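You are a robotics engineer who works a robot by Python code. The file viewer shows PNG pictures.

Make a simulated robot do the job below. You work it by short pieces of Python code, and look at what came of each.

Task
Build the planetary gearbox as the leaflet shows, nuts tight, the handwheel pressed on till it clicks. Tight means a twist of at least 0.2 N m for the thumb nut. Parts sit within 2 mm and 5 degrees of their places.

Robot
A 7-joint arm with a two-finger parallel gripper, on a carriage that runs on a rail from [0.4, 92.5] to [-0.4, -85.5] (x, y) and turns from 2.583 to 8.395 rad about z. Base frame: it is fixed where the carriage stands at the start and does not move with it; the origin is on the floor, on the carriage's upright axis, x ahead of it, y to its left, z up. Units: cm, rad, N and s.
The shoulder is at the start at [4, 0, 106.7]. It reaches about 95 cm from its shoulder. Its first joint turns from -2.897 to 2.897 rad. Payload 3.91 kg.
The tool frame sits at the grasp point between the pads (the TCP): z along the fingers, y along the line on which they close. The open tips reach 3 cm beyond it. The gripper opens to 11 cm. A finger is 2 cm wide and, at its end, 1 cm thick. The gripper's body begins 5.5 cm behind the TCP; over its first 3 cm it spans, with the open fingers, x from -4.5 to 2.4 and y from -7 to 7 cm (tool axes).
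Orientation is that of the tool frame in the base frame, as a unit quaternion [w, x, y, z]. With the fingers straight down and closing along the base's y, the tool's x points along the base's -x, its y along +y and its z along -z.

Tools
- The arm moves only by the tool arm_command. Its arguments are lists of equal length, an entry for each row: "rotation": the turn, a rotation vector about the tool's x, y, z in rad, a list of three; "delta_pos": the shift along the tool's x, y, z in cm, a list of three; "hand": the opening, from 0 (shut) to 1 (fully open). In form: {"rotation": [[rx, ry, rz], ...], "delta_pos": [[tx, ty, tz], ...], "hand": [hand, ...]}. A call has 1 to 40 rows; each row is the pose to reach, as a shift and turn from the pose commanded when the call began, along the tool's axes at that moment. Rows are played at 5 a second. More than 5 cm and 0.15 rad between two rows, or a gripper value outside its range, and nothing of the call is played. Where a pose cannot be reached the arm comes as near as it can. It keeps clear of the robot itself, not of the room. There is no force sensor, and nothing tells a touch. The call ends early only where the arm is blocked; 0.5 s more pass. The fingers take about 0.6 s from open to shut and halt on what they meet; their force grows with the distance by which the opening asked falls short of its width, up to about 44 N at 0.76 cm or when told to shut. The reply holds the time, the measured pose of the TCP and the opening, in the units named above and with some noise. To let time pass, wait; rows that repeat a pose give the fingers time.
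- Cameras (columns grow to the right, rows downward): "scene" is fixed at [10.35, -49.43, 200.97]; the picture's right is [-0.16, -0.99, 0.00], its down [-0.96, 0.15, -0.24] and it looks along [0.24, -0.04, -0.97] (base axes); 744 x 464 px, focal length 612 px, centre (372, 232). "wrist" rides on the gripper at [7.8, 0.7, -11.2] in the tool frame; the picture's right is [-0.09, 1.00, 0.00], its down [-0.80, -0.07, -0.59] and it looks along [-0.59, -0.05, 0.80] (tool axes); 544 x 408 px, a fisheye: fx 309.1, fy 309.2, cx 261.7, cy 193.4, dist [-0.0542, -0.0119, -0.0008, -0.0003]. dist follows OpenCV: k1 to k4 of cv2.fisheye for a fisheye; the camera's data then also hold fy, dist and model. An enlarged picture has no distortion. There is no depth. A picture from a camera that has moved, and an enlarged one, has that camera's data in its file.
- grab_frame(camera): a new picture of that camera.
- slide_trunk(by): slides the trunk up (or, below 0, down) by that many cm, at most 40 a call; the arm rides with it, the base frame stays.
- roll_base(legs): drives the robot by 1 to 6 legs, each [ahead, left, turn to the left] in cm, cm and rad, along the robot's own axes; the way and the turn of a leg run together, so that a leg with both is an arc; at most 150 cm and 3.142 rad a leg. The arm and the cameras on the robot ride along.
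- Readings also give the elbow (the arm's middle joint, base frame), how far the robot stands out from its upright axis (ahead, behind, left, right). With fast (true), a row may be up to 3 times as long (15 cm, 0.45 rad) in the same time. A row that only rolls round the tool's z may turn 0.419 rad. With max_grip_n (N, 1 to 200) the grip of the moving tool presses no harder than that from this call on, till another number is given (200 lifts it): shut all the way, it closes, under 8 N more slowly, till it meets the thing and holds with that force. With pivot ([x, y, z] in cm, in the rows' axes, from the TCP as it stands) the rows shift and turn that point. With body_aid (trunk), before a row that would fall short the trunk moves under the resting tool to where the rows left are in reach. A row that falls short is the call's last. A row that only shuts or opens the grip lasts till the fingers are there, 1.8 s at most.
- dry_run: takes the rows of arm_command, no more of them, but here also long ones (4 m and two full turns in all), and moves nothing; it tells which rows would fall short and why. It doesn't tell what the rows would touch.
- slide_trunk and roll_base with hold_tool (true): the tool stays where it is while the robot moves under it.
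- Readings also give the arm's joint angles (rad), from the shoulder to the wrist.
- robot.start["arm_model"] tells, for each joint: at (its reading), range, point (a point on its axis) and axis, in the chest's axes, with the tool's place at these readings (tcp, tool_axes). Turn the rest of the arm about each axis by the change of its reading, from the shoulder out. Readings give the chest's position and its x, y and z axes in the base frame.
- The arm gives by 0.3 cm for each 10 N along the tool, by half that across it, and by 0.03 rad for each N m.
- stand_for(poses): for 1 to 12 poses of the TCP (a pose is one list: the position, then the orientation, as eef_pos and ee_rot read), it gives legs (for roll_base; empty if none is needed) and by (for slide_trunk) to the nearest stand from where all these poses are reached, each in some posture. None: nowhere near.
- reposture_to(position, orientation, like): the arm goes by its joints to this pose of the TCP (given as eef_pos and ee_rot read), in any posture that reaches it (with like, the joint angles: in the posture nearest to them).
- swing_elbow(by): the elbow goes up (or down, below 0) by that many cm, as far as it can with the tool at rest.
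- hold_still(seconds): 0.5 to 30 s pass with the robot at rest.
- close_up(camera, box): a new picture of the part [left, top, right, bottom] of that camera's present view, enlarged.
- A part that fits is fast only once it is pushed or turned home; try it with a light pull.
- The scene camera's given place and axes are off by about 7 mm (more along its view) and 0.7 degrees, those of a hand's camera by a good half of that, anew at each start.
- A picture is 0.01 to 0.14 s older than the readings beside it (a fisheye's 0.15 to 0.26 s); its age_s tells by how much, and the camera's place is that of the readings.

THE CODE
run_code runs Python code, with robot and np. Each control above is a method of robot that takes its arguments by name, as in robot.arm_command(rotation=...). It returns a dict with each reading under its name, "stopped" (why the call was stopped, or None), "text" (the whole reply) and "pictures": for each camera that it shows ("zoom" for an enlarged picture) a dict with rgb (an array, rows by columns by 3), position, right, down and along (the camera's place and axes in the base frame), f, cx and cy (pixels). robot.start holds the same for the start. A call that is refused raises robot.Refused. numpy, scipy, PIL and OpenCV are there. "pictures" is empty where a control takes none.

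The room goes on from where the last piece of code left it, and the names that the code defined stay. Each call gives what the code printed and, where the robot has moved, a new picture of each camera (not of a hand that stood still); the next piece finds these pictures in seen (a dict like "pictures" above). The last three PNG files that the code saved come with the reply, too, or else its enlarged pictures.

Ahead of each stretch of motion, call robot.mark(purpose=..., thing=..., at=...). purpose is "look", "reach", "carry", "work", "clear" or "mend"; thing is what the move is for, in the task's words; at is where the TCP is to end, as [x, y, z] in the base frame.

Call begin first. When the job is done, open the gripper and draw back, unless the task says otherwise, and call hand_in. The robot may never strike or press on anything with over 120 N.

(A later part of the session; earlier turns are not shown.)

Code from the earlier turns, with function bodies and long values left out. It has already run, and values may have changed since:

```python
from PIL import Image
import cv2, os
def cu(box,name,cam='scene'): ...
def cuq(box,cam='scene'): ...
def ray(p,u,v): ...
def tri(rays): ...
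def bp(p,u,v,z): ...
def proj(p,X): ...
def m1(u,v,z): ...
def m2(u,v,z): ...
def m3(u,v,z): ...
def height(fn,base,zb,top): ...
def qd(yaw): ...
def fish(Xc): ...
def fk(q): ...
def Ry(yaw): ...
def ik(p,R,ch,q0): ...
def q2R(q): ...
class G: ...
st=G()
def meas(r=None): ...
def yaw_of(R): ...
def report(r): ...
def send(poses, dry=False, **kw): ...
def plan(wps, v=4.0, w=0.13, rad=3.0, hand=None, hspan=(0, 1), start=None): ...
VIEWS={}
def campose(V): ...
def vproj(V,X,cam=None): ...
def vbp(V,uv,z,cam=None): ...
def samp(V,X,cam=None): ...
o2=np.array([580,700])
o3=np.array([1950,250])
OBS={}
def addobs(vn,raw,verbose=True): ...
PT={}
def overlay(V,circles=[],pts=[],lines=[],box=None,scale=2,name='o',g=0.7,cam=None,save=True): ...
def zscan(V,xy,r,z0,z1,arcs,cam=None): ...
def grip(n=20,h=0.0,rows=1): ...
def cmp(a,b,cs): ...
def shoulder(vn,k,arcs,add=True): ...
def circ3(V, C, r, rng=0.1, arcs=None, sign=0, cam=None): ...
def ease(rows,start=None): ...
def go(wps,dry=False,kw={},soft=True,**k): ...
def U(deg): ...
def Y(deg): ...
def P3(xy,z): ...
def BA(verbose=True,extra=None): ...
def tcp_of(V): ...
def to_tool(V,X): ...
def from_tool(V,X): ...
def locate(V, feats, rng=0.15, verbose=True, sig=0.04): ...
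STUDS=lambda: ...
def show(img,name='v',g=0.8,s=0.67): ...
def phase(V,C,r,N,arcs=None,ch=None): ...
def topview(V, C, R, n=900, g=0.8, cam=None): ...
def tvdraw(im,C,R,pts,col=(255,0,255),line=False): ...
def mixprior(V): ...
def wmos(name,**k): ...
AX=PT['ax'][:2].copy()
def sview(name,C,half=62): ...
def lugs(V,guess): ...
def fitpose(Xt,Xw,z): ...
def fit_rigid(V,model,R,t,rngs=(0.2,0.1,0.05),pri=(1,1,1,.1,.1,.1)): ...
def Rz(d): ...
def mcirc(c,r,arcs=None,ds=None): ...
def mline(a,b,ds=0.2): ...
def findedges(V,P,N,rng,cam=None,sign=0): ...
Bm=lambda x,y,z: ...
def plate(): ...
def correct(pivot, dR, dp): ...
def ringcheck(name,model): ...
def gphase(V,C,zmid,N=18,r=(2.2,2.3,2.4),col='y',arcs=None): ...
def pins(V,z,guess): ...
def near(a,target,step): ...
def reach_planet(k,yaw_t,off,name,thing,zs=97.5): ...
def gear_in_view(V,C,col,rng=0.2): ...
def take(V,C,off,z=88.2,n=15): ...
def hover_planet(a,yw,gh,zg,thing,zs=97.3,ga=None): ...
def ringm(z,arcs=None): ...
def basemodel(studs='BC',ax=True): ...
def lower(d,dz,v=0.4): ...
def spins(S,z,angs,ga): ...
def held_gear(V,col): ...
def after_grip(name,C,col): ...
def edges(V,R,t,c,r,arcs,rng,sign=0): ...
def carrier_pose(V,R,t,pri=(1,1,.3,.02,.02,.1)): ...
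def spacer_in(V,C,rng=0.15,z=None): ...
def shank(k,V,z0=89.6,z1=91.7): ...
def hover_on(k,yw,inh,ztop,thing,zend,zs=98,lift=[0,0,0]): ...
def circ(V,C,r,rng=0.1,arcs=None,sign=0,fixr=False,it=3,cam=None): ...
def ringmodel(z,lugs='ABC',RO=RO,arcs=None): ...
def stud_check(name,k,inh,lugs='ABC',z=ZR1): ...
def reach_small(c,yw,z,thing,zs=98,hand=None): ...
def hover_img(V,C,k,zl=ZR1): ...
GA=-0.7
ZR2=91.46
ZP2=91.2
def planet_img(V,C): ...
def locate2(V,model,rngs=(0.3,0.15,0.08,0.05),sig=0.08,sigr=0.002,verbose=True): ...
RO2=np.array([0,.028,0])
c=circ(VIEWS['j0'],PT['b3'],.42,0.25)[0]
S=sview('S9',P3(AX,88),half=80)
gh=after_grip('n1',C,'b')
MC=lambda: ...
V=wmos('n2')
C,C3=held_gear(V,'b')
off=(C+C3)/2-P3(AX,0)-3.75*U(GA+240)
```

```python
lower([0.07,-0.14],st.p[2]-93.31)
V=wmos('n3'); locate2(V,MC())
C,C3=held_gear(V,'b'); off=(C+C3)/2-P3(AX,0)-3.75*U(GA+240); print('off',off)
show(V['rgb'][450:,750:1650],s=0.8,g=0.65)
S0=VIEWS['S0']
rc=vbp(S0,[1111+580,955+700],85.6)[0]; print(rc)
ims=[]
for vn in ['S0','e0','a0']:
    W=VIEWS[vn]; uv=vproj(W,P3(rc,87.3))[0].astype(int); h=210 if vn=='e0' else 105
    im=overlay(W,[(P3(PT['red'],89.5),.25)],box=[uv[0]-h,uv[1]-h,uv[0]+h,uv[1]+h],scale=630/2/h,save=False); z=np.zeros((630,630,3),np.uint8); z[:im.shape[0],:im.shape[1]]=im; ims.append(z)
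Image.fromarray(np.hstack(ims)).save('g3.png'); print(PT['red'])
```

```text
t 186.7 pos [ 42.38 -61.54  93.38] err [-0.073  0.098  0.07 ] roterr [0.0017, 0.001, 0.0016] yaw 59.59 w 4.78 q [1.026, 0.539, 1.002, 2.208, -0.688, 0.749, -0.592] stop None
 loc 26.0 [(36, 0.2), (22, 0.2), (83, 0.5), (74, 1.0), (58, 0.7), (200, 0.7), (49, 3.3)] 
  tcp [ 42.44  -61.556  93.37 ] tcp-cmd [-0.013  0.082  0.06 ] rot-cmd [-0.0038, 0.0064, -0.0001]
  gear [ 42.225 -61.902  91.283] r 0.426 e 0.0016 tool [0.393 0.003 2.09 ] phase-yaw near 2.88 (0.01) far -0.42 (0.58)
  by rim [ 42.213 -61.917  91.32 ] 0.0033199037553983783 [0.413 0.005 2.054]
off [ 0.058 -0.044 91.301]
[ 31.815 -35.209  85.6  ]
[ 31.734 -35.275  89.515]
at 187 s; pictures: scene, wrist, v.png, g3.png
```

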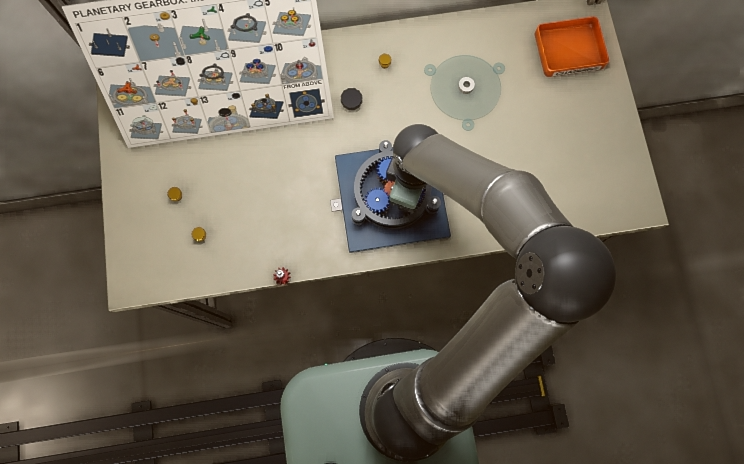

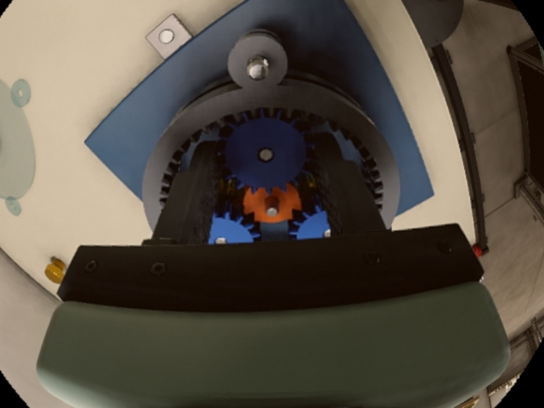

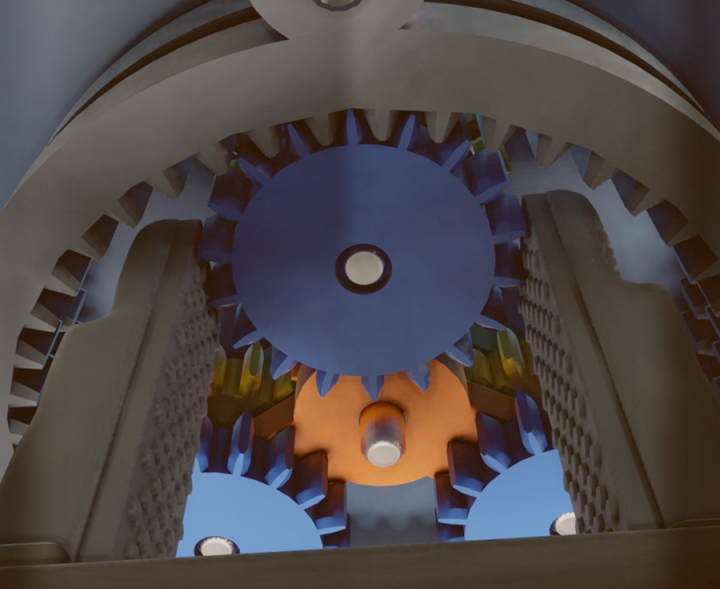

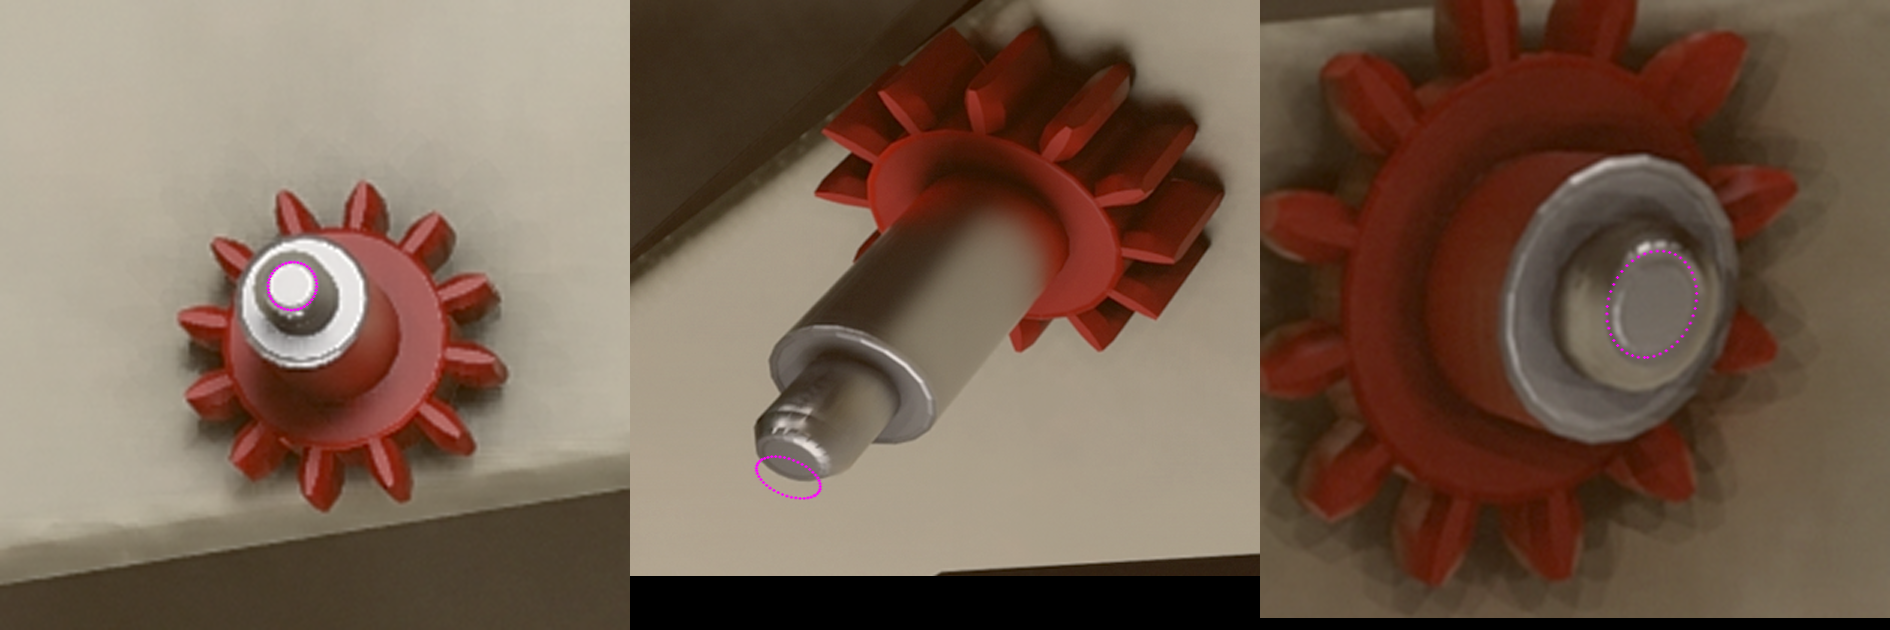

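```python
def vray(V,uv):
    o,R=campose(V); d=R@np.array([(uv[0]-V['cx'])/V['f'],(uv[1]-V['cy'])/V['f'],1]); return o,d/np.linalg.norm(d)
W=VIEWS['e0']; locate2(W,[mcirc(PT['b2'],.42),mcirc(PT['b2'],1.955),mcirc(PT['y2']+[-0.05,0,0],.42)])
uv0=vproj(W,P3(rc,87.3))[0].astype(int)-210
e0=lambda x,y: uv0+np.array([x-630,y])/1.5
uvs=vproj(S0,P3(rc,87.3))[0].astype(int)-105
s0=lambda x,y: uvs+np.array([x,y])/3
print('top',tri([vray(W,e0(791,459)),vray(S0,s0(292,285))]))
print('shoulder',tri([vray(W,e0(852,383)),vray(S0,s0(304,301))]))
print('gear top',tri([vray(W,e0(994,224)),vray(S0,s0(335,338))]))
C,r,e,_=circ(S0,P3(rc,86.2),1.2,0.12,arcs=[(150,350)]); print(C,r,e)
rph=gphase(S0,C,85.7,N=12,r=(1.5,1.6),col='r',arcs=[(100,370)]); print(rph)
c=P3(C,86.2); im=topview(S0,c,2.5,400); tvdraw(im,c,2.5,np.array([c+1.6*U(rph[0]+30*i) for i in range(12)]),col=(0,255,255)); Image.fromarray(im).save('g4.png'); rc=C
```

```text
loc 20.5 [(60, 0.3), (122, 0.5), (60, 0.1)] 
  tcp [ 35.657 -22.837  89.915] tcp-cmd [ 0.15  -0.05  -0.085] rot-cmd [0.0116, -0.0035, 0.0091]
top (array([ 31.722, -35.255,  89.335]), [np.float64(0.05527026423360577), np.float64(0.05527026423361295)])
shoulder (array([ 31.693, -35.244,  88.425]), [np.float64(0.07374696799688306), np.float64(0.07374696799689752)])
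gear top (array([ 31.685, -35.233,  86.101]), [np.float64(0.0832307963972668), np.float64(0.08323079639726556)])
[ 31.722 -35.23   86.2  ] 1.1678401112172772 0.0069651377643881185
(np.float64(13.261417128054157), np.float64(0.5701571767049302))
at 187 s; pictures: g4.png
```

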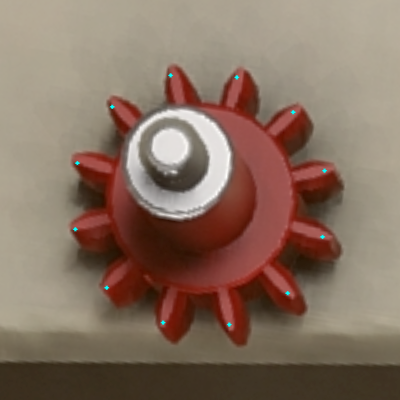

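```python
robot.mark(purpose='clear',thing='blue planet gear',at=P3(st.p,97.5).tolist())
send([(st.p.copy(),st.R.copy(),5.2/11)])
tg=P3([31.70,-35.25],93.0); R=Y(-1.7)
wp=[(P3(st.p,98.3),st.R),(P3(tg,98),R),(tg,R)]
go(wp+[(P3(tg,89.5),R)],dry=True,rad=2)
robot.mark(purpose='reach',thing='red sun gear with shaft',at=P3(tg,89.5).tolist())
go(wp,rad=2,hand=3.0/11,hspan=(0.3,0.7))
V=wmos('p0'); show(V['rgb'][200:1000,800:1600],s=1,g=0.65)
for z,r in [(89.38,.22),(88.45,.69),(86.17,1.17)]:
    C,r,e,_=circ(V,P3(tg,z),r,0.2 if r>.5 else .12,arcs=None if z>89 else [(70,290)]); print(C,r,e,to_tool(V,C))
S=sview('S10',P3(AX,88),half=80); Image.fromarray(S['rgb']).save('s.png')
```

```text
t 187.3 pos [ 42.42 -61.62  93.24] err [-0.033  0.018 -0.07 ] roterr [0.0017, 0.001, 0.0016] yaw 59.59 w 5.17 q [1.025, 0.541, 1.0, 2.21, -0.689, 0.745, -0.59] stop None
every row is in reach
t 190.5 pos [ 31.67 -35.3   92.85] err [-0.03 -0.05 -0.15] roterr [-0.004, 0.0001, 0.0017] yaw -1.60 w 2.98 q [0.182, 0.354, 0.873, 2.379, -0.503, 0.592, 1.114] stop None
[ 31.629 -35.325  89.38 ] 0.2182139138161953 0.003357938332373773 [ 0.054 -0.045  3.545]
[ 31.629 -35.285  88.45 ] 0.6664647221761688 0.010505456031847226 [ 0.056 -0.002  4.475]
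[ 31.549 -35.315  86.17 ] 1.133972698663496 0.013516438572709639 [ 0.135 -0.031  6.755]
at 191 s; pictures: scene, wrist, v.png, s.png
```

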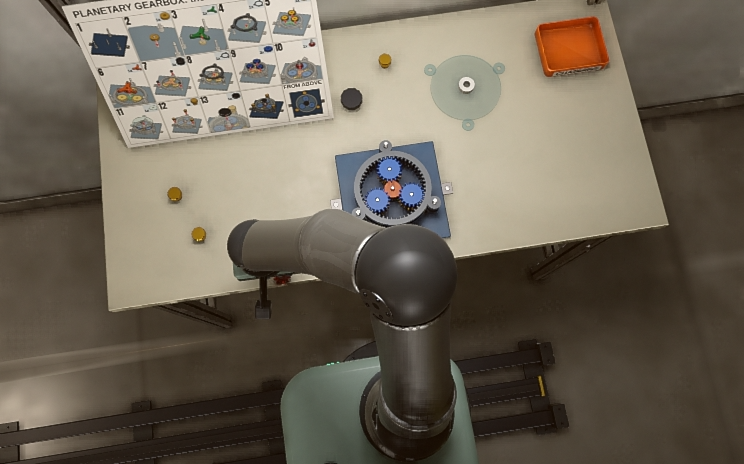

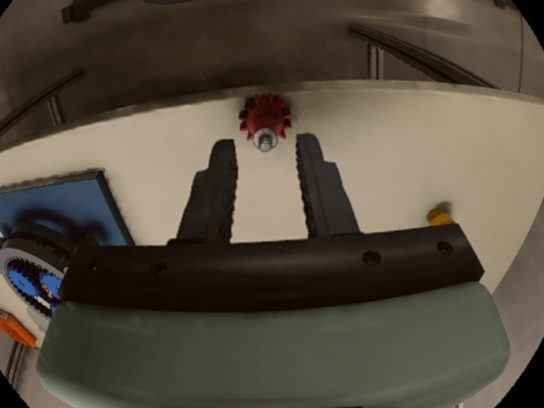

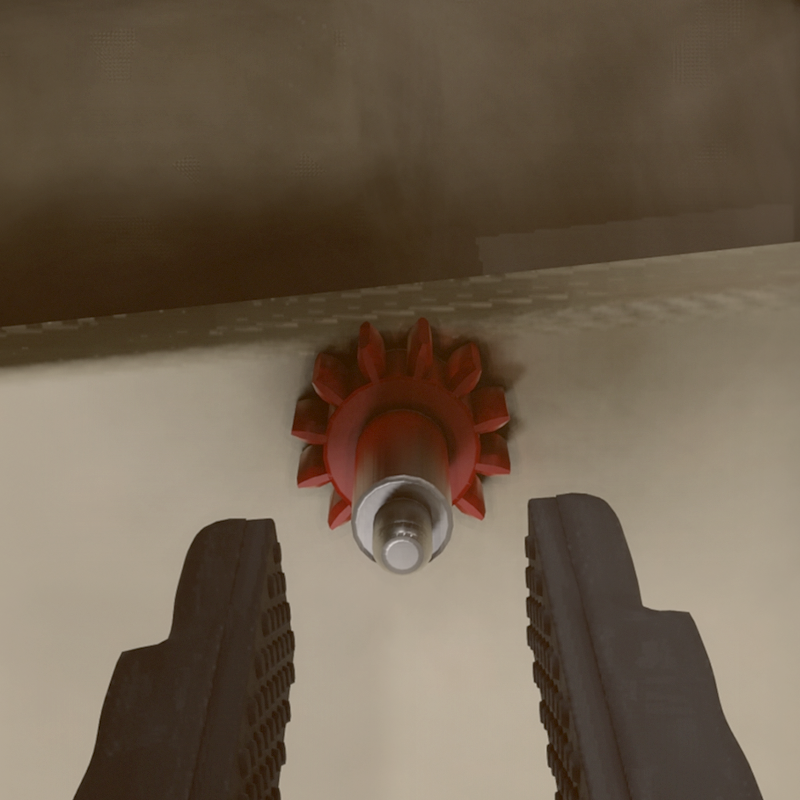

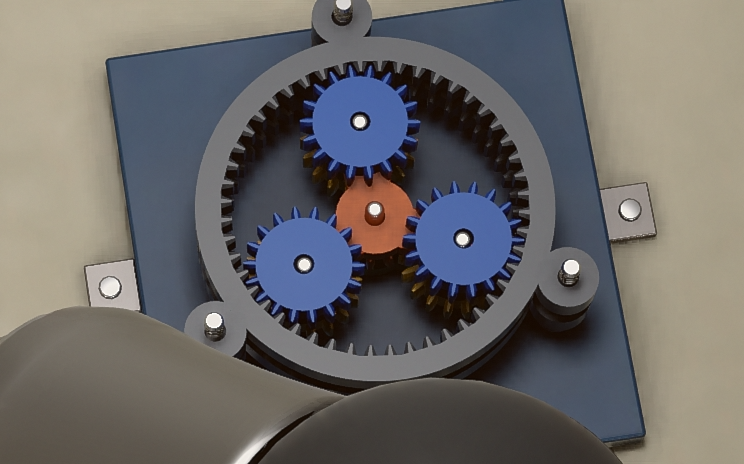

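```python
def bluephase(S,arcs=lambda a:[(a+90,a+150),(a+210,a+270)]):
    out=[]
    for a in (0,120,240):
        c=P3(AX,91.27)+3.75*U(GA+a); C,r,e,_=circ(S,c,1.955,0.1)
        th=np.radians(np.arange(0,360,0.25)); rr=np.array([2.05,2.15,2.25])
        X=np.stack([C[0]+np.outer(np.cos(th),rr),C[1]+np.outer(np.sin(th),rr),np.full((len(th),3),C[2])],-1)
        I=samp(S,X); m=(I[...,2]-I[...,0]).mean(1).clip(0)**2; ph=np.degrees(np.angle((m*np.exp(18j*th)).sum()))/18
        ang=np.degrees(np.arctan2(*(C[:2]-AX)[::-1])); tooth=(ph-ang+10)%20-10
        out.append((ang+60)%120-60-tooth*1.5); print(a,C-c,'r %.3f'%r,'carrier angle %.2f'%((ang+60)%120-60),'tooth %.2f'%tooth,'-> sun gap at %.2f'%out[-1])
    return np.mean(out)
sg=bluephase(S); print(sg)
d=from_tool(V,[0.06,-0.03,0])-from_tool(V,[0,0,0])
go([(P3(st.p+d,92.5),st.R),(P3(st.p+d,89.5),st.R)],v=1.2,rad=0.2); grip(25)
V=wmos('p1')
SUN=[([0,0,3.22],.215,None),([0,0,2.28],.69,[(0,360)]),([0,0,0],1.17,[(100,260)])]
R1s,t1s=fit_rigid(V,SUN,np.eye(3),P3(tcp_of(V)[0],86.16),rngs=(.15,.08,.05),pri=(1,1,.1,.01,.01,.001)); p1s,Rt1s=tcp_of(V); print(to_tool(V,t1s))
def sunphase(V,t): return gphase(V,t,t[2]-0.5,N=12,r=(1.45,1.55),col='r',arcs=[(120,240)])
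print(sunphase(V,t1s),np.degrees(yaw_of(Rt1s)))
overlay(V,[(t1s+R1s@np.array(c),r) for c,r,a in SUN],pts=[t1s+1.6*U(13.3+30*i) for i in range(12)],scale=2.5,g=0.55)
```

```text
0 [0.002 0.004 0.   ] r 1.963 carrier angle -0.64 tooth 0.69 -> sun gap at -1.66
120 [-0.041 -0.05   0.   ] r 1.961 carrier angle 0.23 tooth -0.88 -> sun gap at 1.55
240 [ 0.064 -0.108  0.   ] r 1.960 carrier angle 0.95 tooth -1.82 -> sun gap at 3.68
1.1887854211034359
t 192.0 pos [ 31.6  -35.26  89.45] err [-0.039  0.018 -0.05 ] roterr [-0.004, 0.0001, 0.0017] yaw -1.60 w 2.98 q [0.063, 0.433, 0.744, 2.395, -0.632, 0.508, 1.23] stop None
t 193.3 pos [ 31.69 -35.16  89.45] err [ 0.051  0.118 -0.05 ] roterr [-0.004, 0.0001, 0.0017] yaw -1.60 w 1.28 q [0.061, 0.435, 0.74, 2.396, -0.634, 0.504, 1.234] stop None
  fit: med err [np.float64(0.0106), np.float64(0.0175), np.float64(0.015)] t [ 31.664 -35.247  86.39 ] rot deg [-0.967 -1.052 -0.   ]
[ 0.    -0.022  3.085]
(np.float64(10.149328887884552), np.float64(0.05819648815618541)) -1.652088560707643
at 193 s; pictures: scene, wrist, o.png
```

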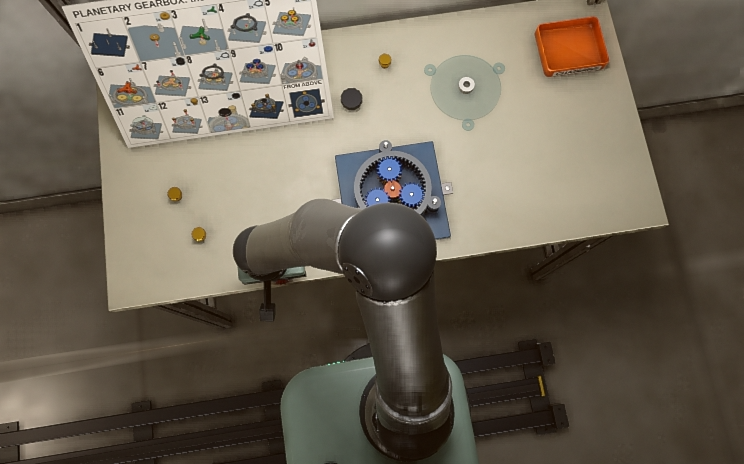

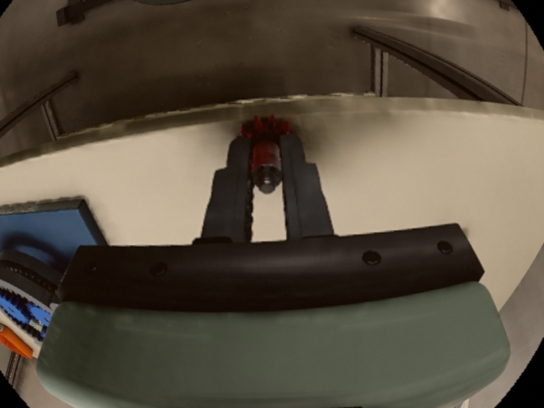

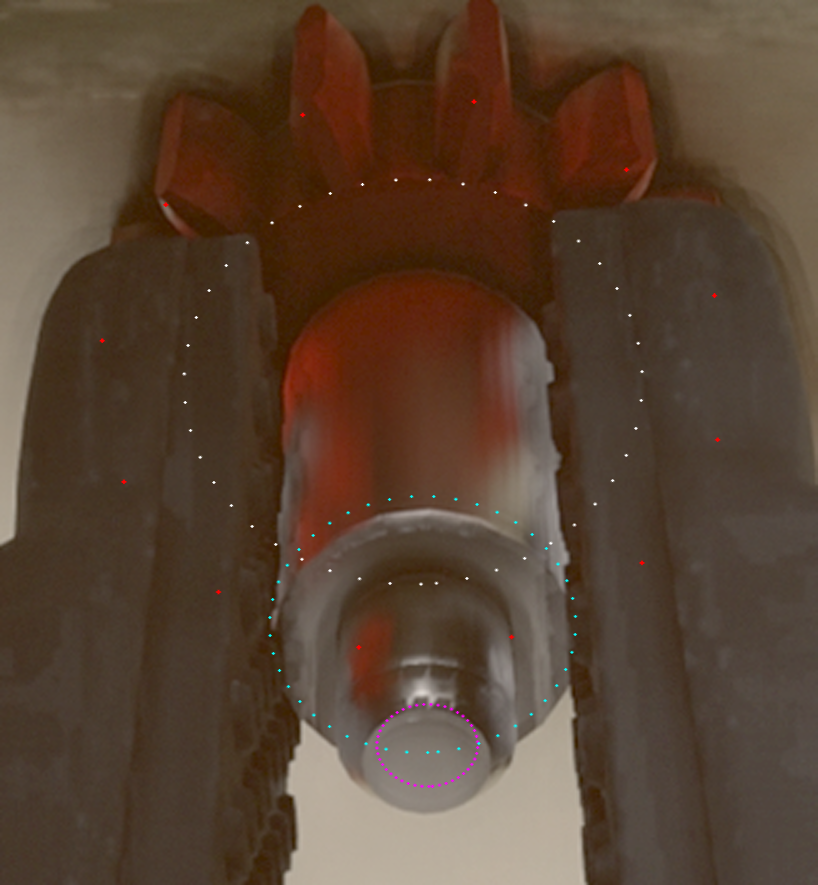

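```python
p,R=tcp_of(V)
for z,r,arcs in [(89.38,.22,None),(88.45,.66,[(110,250)]),(86.16,.69,[(115,245)])]:
    C,r2,e,_=circ(V,P3(p,z),r,0.1,arcs=arcs,fixr=z<89); print(to_tool(V,C),r2,e)
rh=np.array([0.0,0.003,89.48-85.04])   # bottom centre in the tool
R=Y(1.0); tg=P3(AX+[-0.02,-0.02],91.65)-R@rh
robot.mark(purpose='carry',thing='red sun gear with shaft',at=P3(tg,94.65).tolist())
go([(P3(st.p,99.2),st.R),(P3(tg,99.2),R),(tg,R)],rad=1.6)
MB=lambda:basemodel('BC',ax=False)+ringmodel(ZR2,'BC',RO=RO2,arcs=[(60,106),(134,226),(254,300)])
V=wmos('p2'); locate2(V,MB()); b=from_tool(V,rh); print('off',b-P3(AX,0))
overlay(V,[(from_tool(V,rh-[0,0,4.34]),.22),(from_tool(V,rh-[0,0,3.41]),.66),(from_tool(V,rh-[0,0,1.12]),.69),(from_tool(V,rh-[0,0,1.12]),1.17)],box=[850,250,1550,1050],scale=1.3,g=0.55)
```

```text
[-0.089  0.03   0.095] 0.23273205467488037 0.009794003199871046
[-0.07  -0.117  1.025] 0.66 0.015328065804769916
[-0.043  0.095  3.315] 0.69 0.018292362101091666
t 196.3 pos [ 44.   -58.63  96.15] err [-0.056  0.034  0.06 ] roterr [0.002, 0.004, 0.0025] yaw 1.15 w 1.27 q [0.813, 0.41, 0.826, 2.155, -0.44, 0.75, 0.279] stop None
 loc 29.4 [(38, 0.4), (73, 0.6), (0, None), (72, 1.0), (60, 1.6), (50, 2.2), (295, 0.7), (55, 1.7), (54, 0.6)] 
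  tcp [ 43.981 -58.56   96.067] tcp-cmd [-0.074  0.104 -0.023] rot-cmd [0.0011, 0.0007, -0.008]
off [-0.098  0.089 91.627]
at 196 s; pictures: scene, wrist, o.png
```

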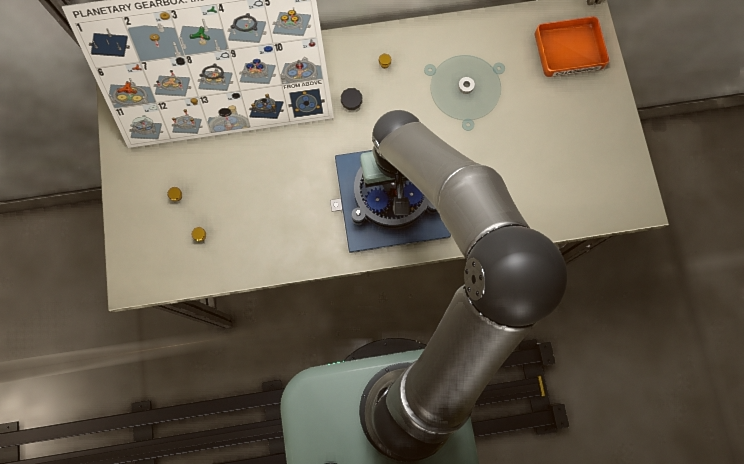

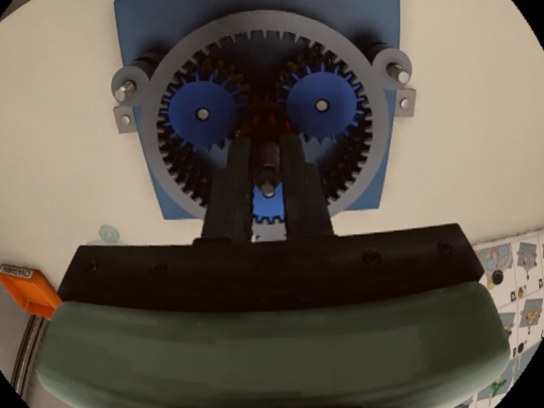

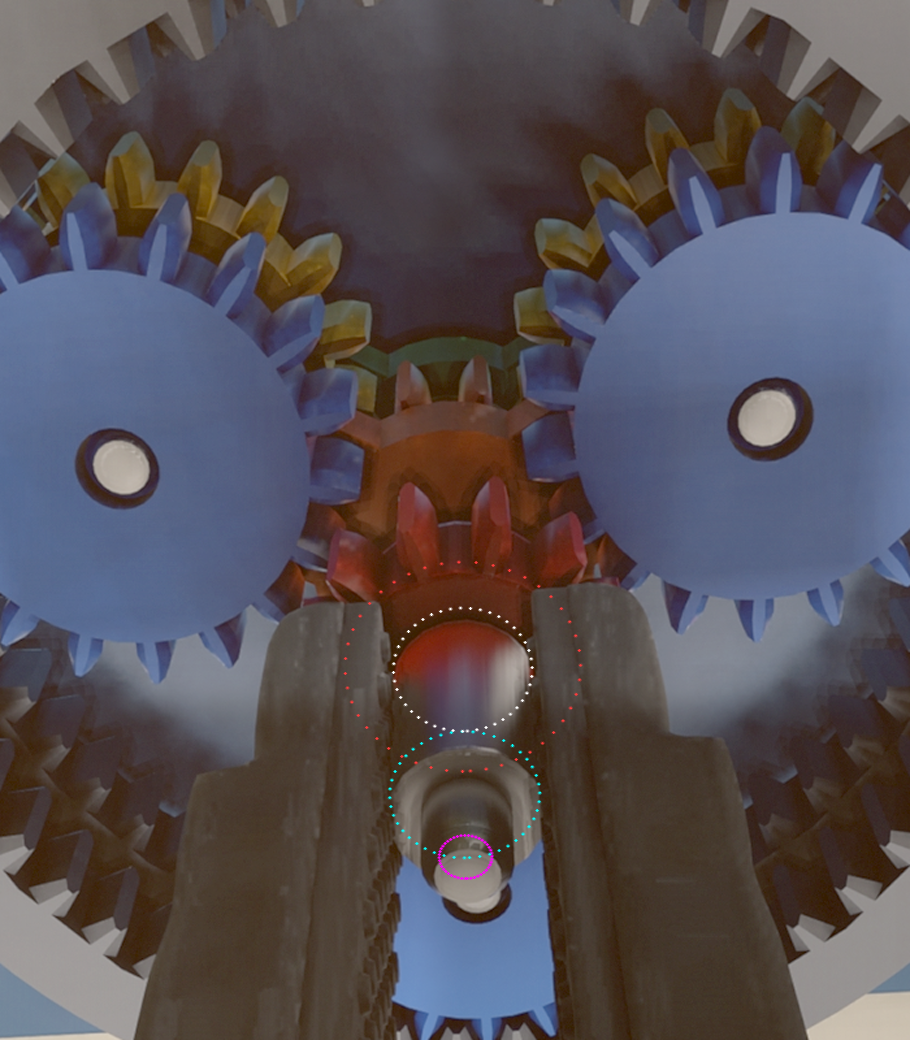

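```python
locate2(V,basemodel('BC',ax=False))
print('ring2',circ(V,P3(AX,ZR2),7.298,0.15,arcs=[(55,108),(134,226),(252,305)])[0][:2]-AX)
def tool_bp(V,uv,zt):
    o,d=vray(V,uv); p,R=tcp_of(V); o=(o-p)@R; d=d@R; return o+d*(zt-o[2])/d[2]
print('root bottom',tool_bp(V,(850+452/1.3,250+521/1.3),4.44))
for zt in (3.32,3.2,3.1,3.0): print('root top',zt,tool_bp(V,(850+455/1.3,250+574/1.3),zt),'shaft base',tool_bp(V,(850+462/1.3,250+620/1.3),zt))
for zt in (0.1,-0.05,-0.2): print('top',zt,tool_bp(V,(850+468/1.3,250+878/1.3),zt))
W=VIEWS['p0']; print('p0 root bottom',tool_bp(W,(800+396,200+349),tcp_of(W)[0][2]-85.04), 'top',[tool_bp(W,(800+401,200+555),tcp_of(W)[0][2]-z) for z in (89.4,89.55,89.7)],'base',[tool_bp(W,(800+401,200+409),tcp_of(W)[0][2]-z) for z in (86.15,86.3,86.45)])
print(tri([vray(W,(800+401,200+555)),vray(S0,s0(292,285))]))
for vn in ['a0','a1']: print(tri([vray(VIEWS[vn],OBS[vn]['red'][0]),vray(W,(800+401,200+555))]))
```

```text
loc 27.3 [(34, 0.4), (74, 0.2), (0, None), (82, 0.3), (60, 0.4), (55, 0.3)] 
  tcp [ 43.981 -58.592  96.095] tcp-cmd [-0.075  0.072  0.005] rot-cmd [0.002, 0.0017, -0.0053]
ring2 [ 0.001 -0.011]
root bottom [ 1.107 -0.013  4.44 ]
root top 3.32 [1.05  0.009 3.32 ] shaft base [0.561 0.038 3.32 ]
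root top 3.2 [1.106 0.013 3.2  ] shaft base [0.621 0.042 3.2  ]
root top 3.1 [1.153 0.017 3.1  ] shaft base [0.671 0.045 3.1  ]
root top 3.0 [1.2  0.02 3.  ] shaft base [0.722 0.049 3.   ]
top 0.1 [-0.214  0.007  0.1  ]
top -0.05 [-0.106  0.014 -0.05 ]
top -0.2 [ 0.002  0.02  -0.2  ]
p0 root bottom [ 1.272 -0.019  7.885] top [array([ 0.06 , -0.057,  3.525]), array([ 0.139, -0.051,  3.375]), array([ 0.219, -0.045,  3.225])] base [array([0.753, 0.012, 6.775]), array([0.812, 0.016, 6.625]), array([0.871, 0.02 , 6.475])]
(array([ 31.774, -35.292,  89.186]), [np.float64(0.0659914491058346), np.float64(0.06599144910584762)])
(array([ 31.706, -35.282,  89.333]), [np.float64(0.07259751156581813), np.float64(0.07259751156581178)])
(array([ 31.717, -35.291,  89.295]), [np.float64(0.061824469223071256), np.float64(0.06182446922307529)])
at 196 s; pictures: none, as the robot has not moved
```

```python
def zoomview(V0,box):
    p=cuq(box,'wrist'); return dict(rgb=p['rgb'],f=p['f'],cx=p['cx'],cy=p['cy'],cam=campose(V0))
Z=zoomview(V,[222,110,312,200]); 
a=overlay(Z,[],box=[100,0,444,544],scale=2,g=0.5,save=False)
def crop(W,c,h,w,s): 
    im=W['rgb'][c[1]-h:c[1]+h,c[0]-w:c[0]+w]; return cv2.resize((255*(im/255.)**.5).astype(np.uint8),None,fx=s,fy=s,interpolation=cv2.INTER_CUBIC)
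b=crop(VIEWS['p1'],(1205,790),181,114,3); c=crop(VIEWS['p0'],(1200,650),136,86,4)
Image.fromarray(np.hstack([a[:1086],b[:1086],c[:1086]])).save('g5.png'); print(Z['f'],Z['cx'],Z['cy'])
```

```text
1798.5 239.3 504.8
at 196 s; pictures: none, as the robot has not moved
```

View /workdir/runs/start0/g5.png

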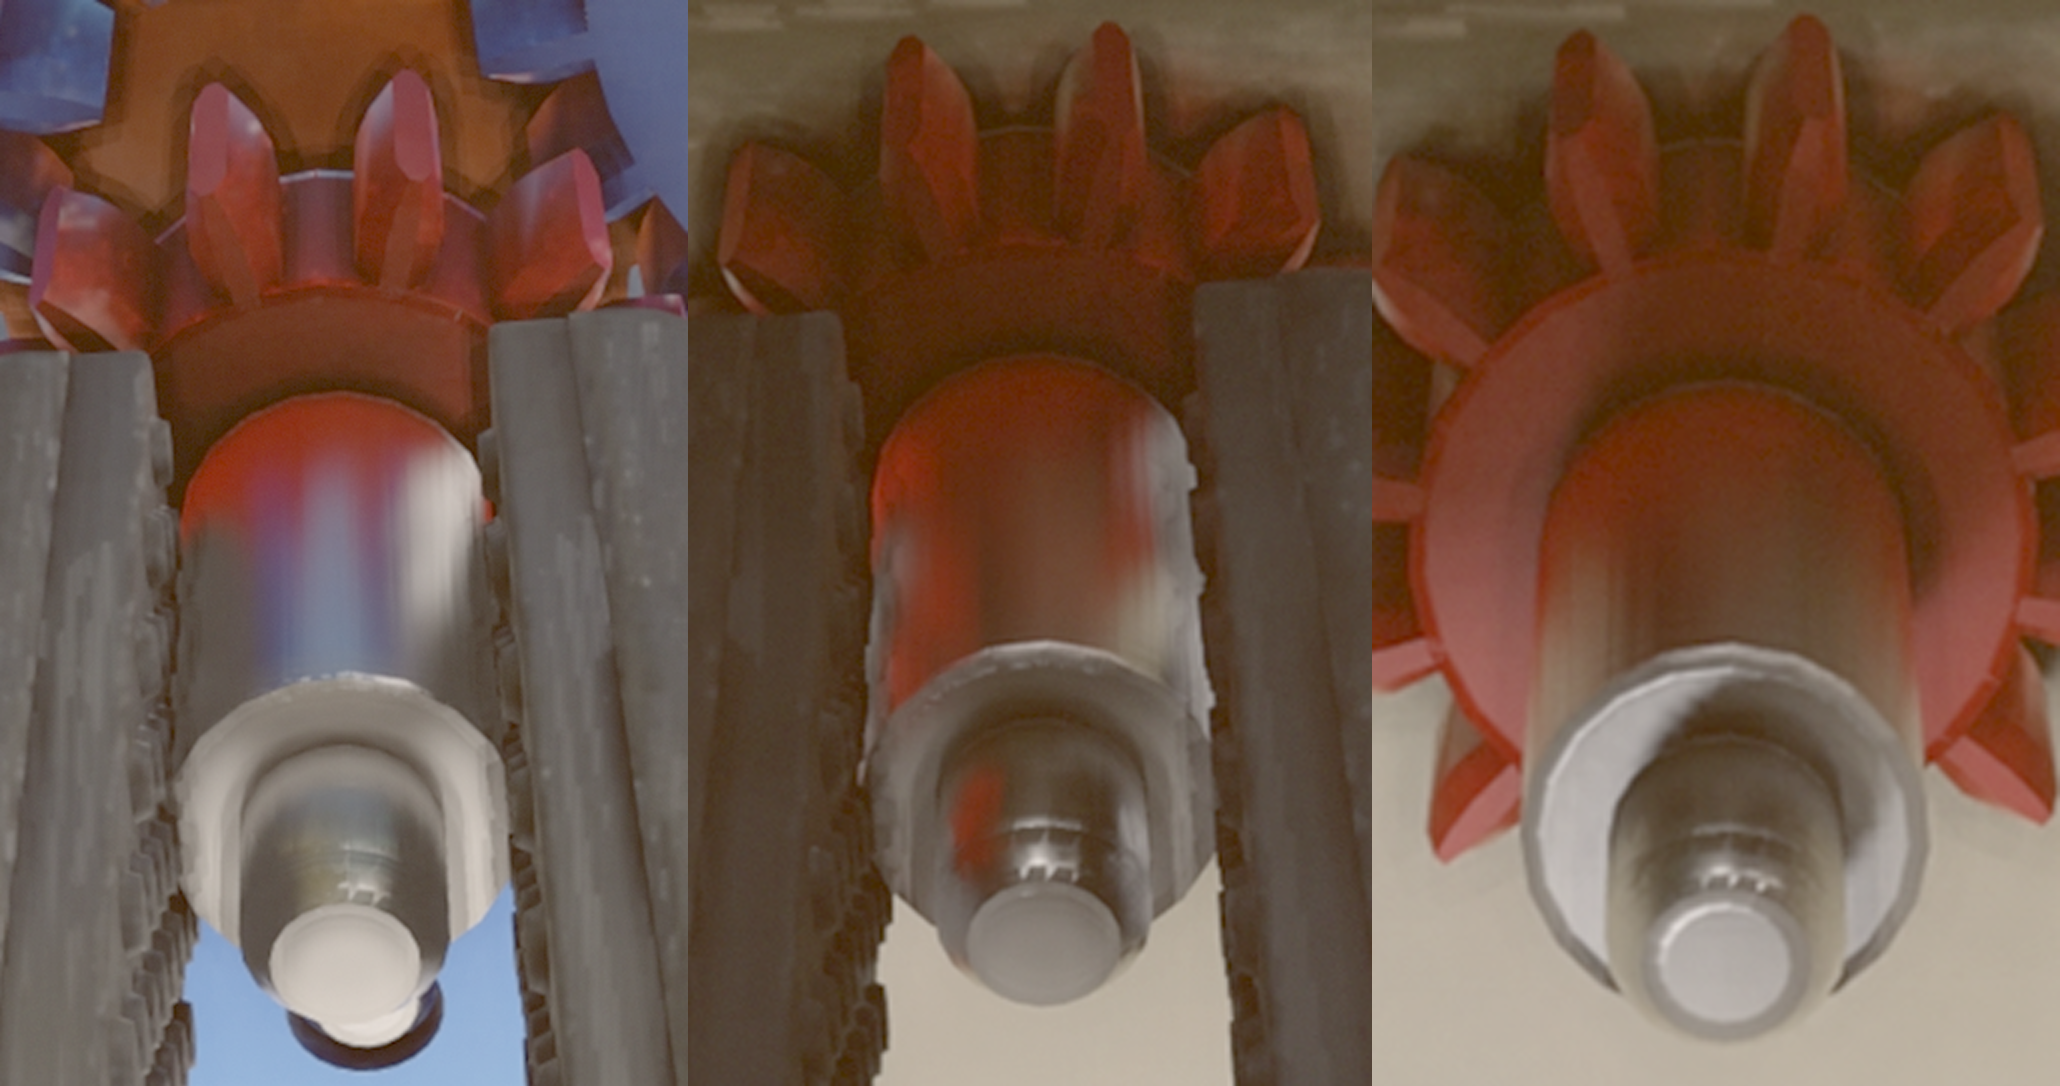

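```python
rh=np.array([-0.09,0.0,4.44]); off=from_tool(V,rh)[:2]-(AX+[-0.015,-0.02]); print(off)
lower(-off+[-0.015,0],st.p[2]-94.62,v=0.35)
V=wmos('p3'); locate2(V,basemodel('BC',ax=False)); print('off',from_tool(V,rh)-P3(AX,0))
show(V['rgb'][250:1050,800:1600],s=1.1,g=0.55)
```

```text
[0.003 0.079]
t 197.8 pos [ 44.04 -58.76  94.69] err [ 0.002 -0.017  0.07 ] roterr [0.002, 0.002, 0.0025] yaw 1.15 w 1.27 q [0.785, 0.436, 0.794, 2.166, -0.473, 0.719, 0.307] stop None
 loc 23.3 [(31, 0.8), (75, 0.3), (0, None), (70, 0.5), (60, 0.4), (55, 0.4)] 
  tcp [ 43.979 -58.693  94.664] tcp-cmd [-0.059  0.05   0.044] rot-cmd [0.0031, 0.0033, 0.0031]
off [-0.021 -0.037 90.224]
at 198 s; pictures: scene, wrist, v.png
```

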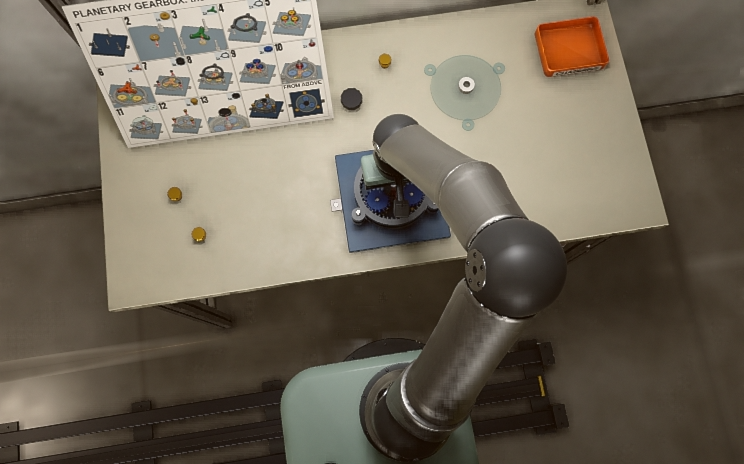

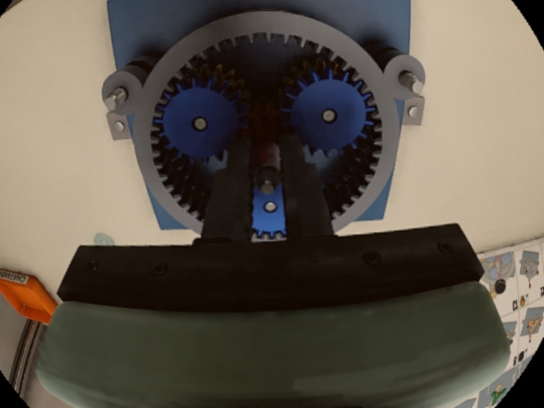

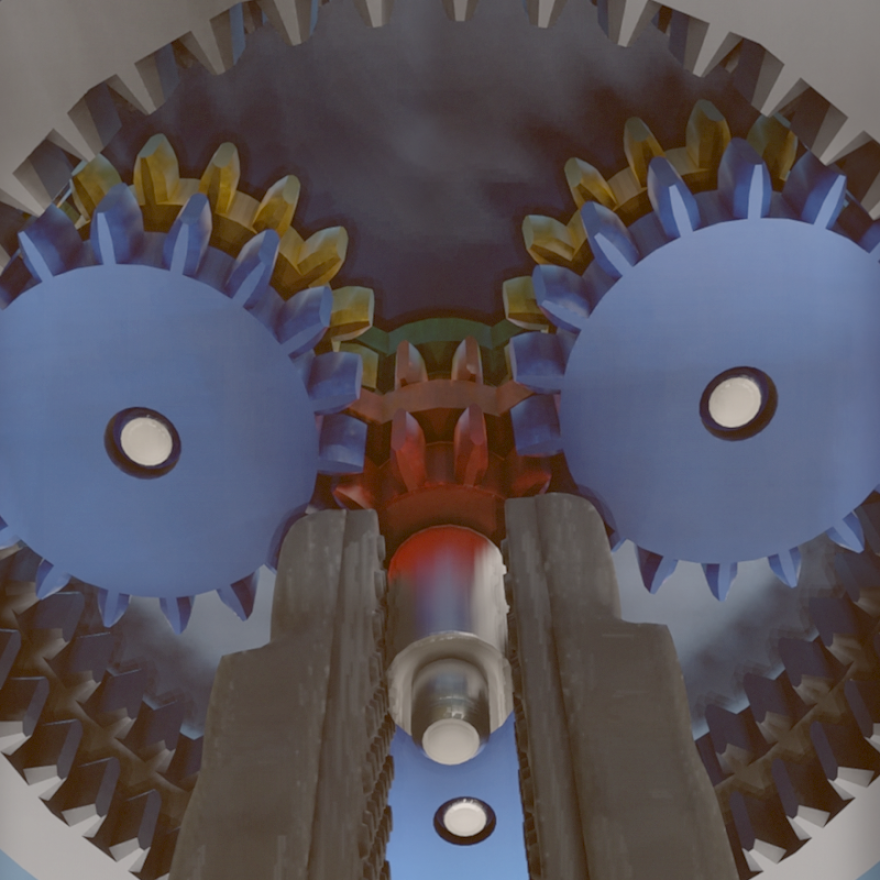

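```python
S0=VIEWS['S0']
L=np.array([circ(S0,vbp(S0,np.array(uv)+o3,85.25)[0],.42,0.1)[0] for uv in [(631,167),(1044,157),(859,496)]]); cc=L.mean(0)
cla=np.degrees(np.angle(((L[:,0]-cc[0]+1j*(L[:,1]-cc[1]))**3).mean()))/3; print(L,cc,cla,np.linalg.norm(L-cc,axis=1))
for z in (86.3,86.6,86.9,87.2):
    C,r,e,_=circ(S0,vbp(S0,np.array((850,255))+o3,z)[0],.75,0.1); print(z,C-cc,r,circ(S0,C,1.58,0.1)[1])
ims=[]
for vn in ['j2','k0','n2']:
    W=VIEWS[vn]; uv=vproj(W,cc+[0,0,1])[0]; print(vn,uv)
for n,uv in dict(n1=np.array((464,460))+o2,n2=np.array((610,702))+o2,n3=np.array((360,106))+o3,hw=np.array((159,338))+o3).items():
    print(n,[vbp(S0,uv,z)[0] for z in (87,87.5,88)])
W=VIEWS['f0']; uv=vproj(W,[42.6,-20.4,86.3])[0].astype(int); print(uv)
a=crop(VIEWS['f0'],(130,1060),125,130,3); b=crop(VIEWS['l0'],(1860,540),187,190,2); c=crop(VIEWS['g0'],(690,1060),125,160,3)
Image.fromarray(np.hstack([a[:748],b[:748],c[:748]])).save('g6.png')
```

```text
[[ 70.103 -71.261  85.25 ]
 [ 68.15  -85.528  85.25 ]
 [ 56.766 -76.678  85.25 ]] [ 65.006 -77.822  85.25 ] 52.148686155879886 [8.308 8.322 8.32 ]
86.3 [ 0.075 -0.038  1.05 ] 0.7453154472300025 1.6052375101609393
86.6 [-0.069  0.037  1.35 ] 0.7434787538473038 1.6011051223888024
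86.9 [-0.212  0.112  1.65 ] 0.7415052483273812 1.5968898839853962
87.2 [-0.356  0.188  1.95 ] 0.7396435508508918 1.5927281135021993
j2 [ 459.899 1150.979]
k0 [2613.428 1249.31 ]
n2 [-510.387  598.344]
n1 [array([ 51.11 , -16.671,  87.   ]), array([ 50.93 , -16.812,  87.5  ]), array([ 50.751, -16.954,  88.   ])]
n2 [array([ 42.268, -20.585,  87.   ]), array([ 42.127, -20.709,  87.5  ]), array([ 41.986, -20.833,  88.   ])]
n3 [array([ 72.962, -62.132,  87.   ]), array([ 72.687, -62.075,  87.5  ]), array([ 72.412, -62.017,  88.   ])]
hw [array([ 65.511, -53.978,  87.   ]), array([ 65.268, -53.957,  87.5  ]), array([ 65.025, -53.935,  88.   ])]
[-199  493]
at 198 s; pictures: none, as the robot has not moved
```

View /workdir/runs/start0/g6.png

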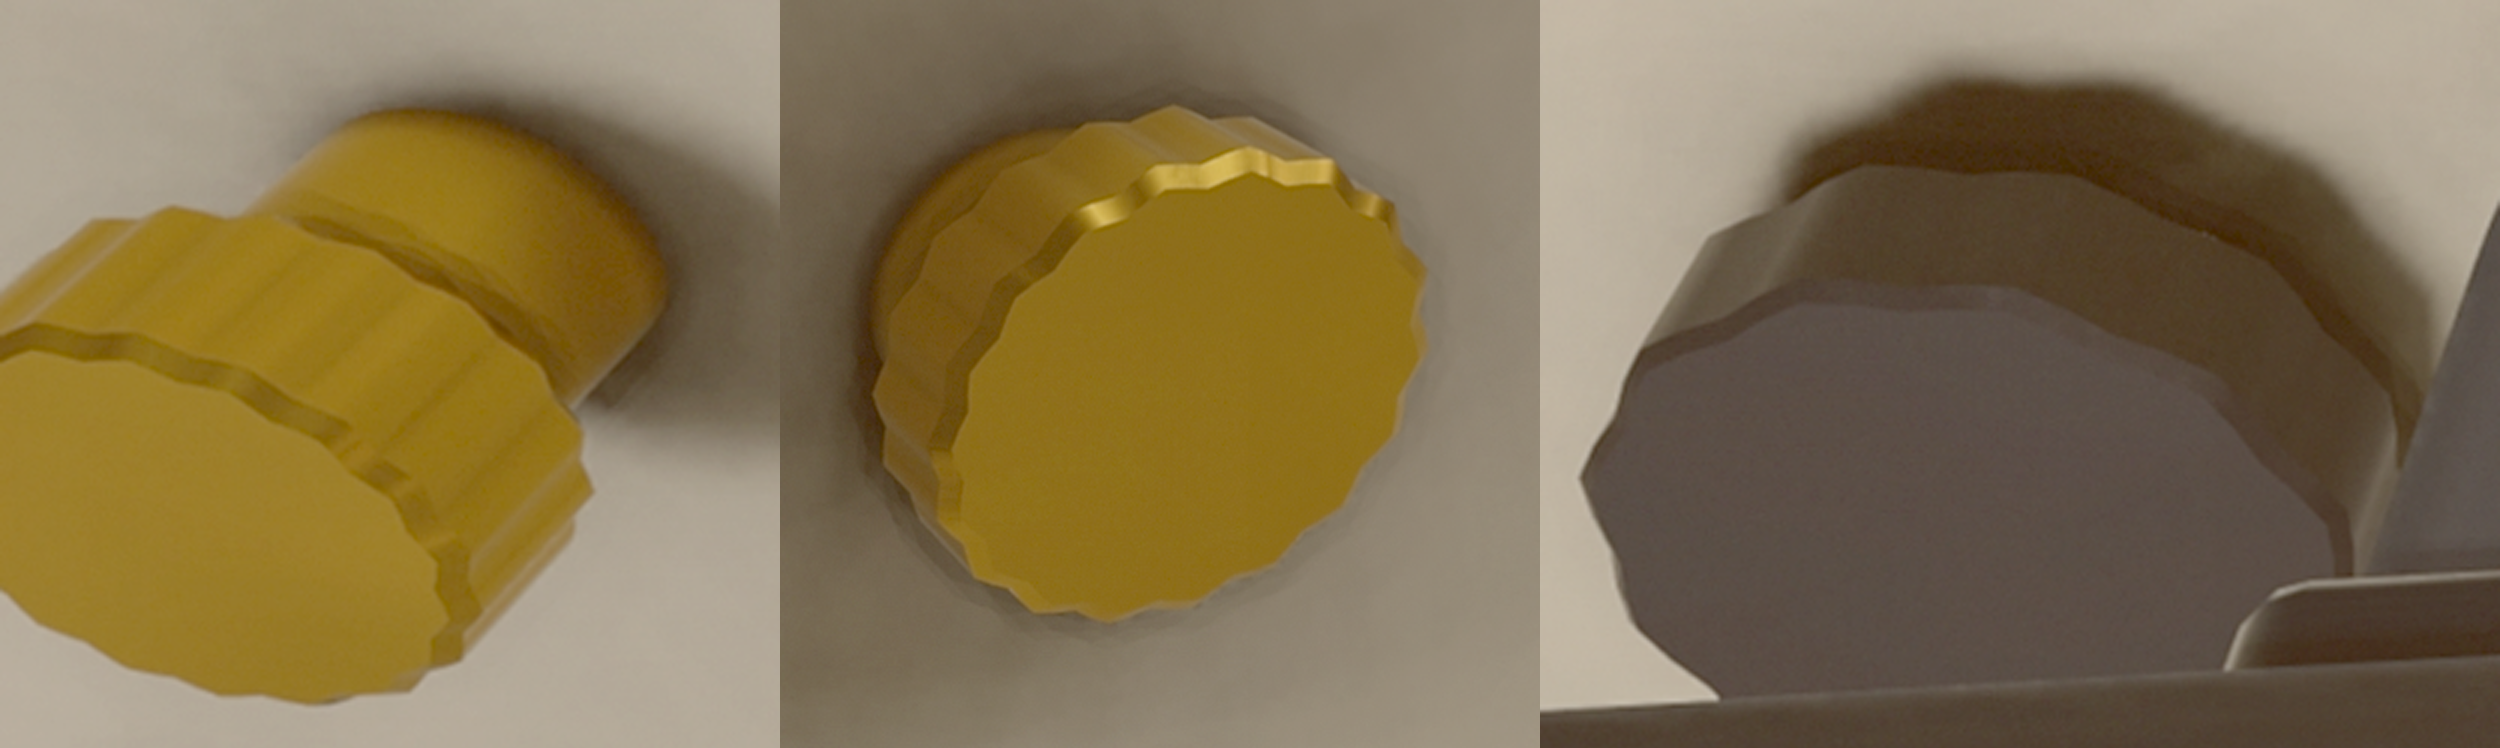

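```python
robot.mark(purpose='clear',thing='red sun gear with shaft',at=P3(st.p,99).tolist())
send([(st.p.copy(),st.R.copy(),2.6/11)])
tg=P3(cc,90.8); R=Y(cla)
robot.mark(purpose='reach',thing='clear cover',at=P3(tg,88.6).tolist())
go([(P3(st.p,99.8),st.R),(P3(tg,97),R),(tg,R)],rad=1.5,hand=4.6/11,hspan=(0.25,0.7))
V=wmos('q0'); show(V['rgb'])
S=sview('S11',P3(AX,88),half=80); Image.fromarray(S['rgb']).save('s.png')
```

```text
t 198.4 pos [ 44.11 -58.7   94.63] err [0.072 0.043 0.01 ] roterr [0.002, 0.004, 0.0025] yaw 1.15 w 2.59 q [0.784, 0.438, 0.792, 2.166, -0.476, 0.716, 0.309] stop None
t 201.3 pos [ 64.96 -77.76  90.75] err [-0.046  0.062 -0.05 ] roterr [-0.0009, 0.0018, 0.001] yaw 52.21 w 4.61 q [0.77, 1.079, 0.812, 1.178, -0.763, 1.183, -0.871] stop None
at 201 s; pictures: scene, wrist, v.png, s.png
```

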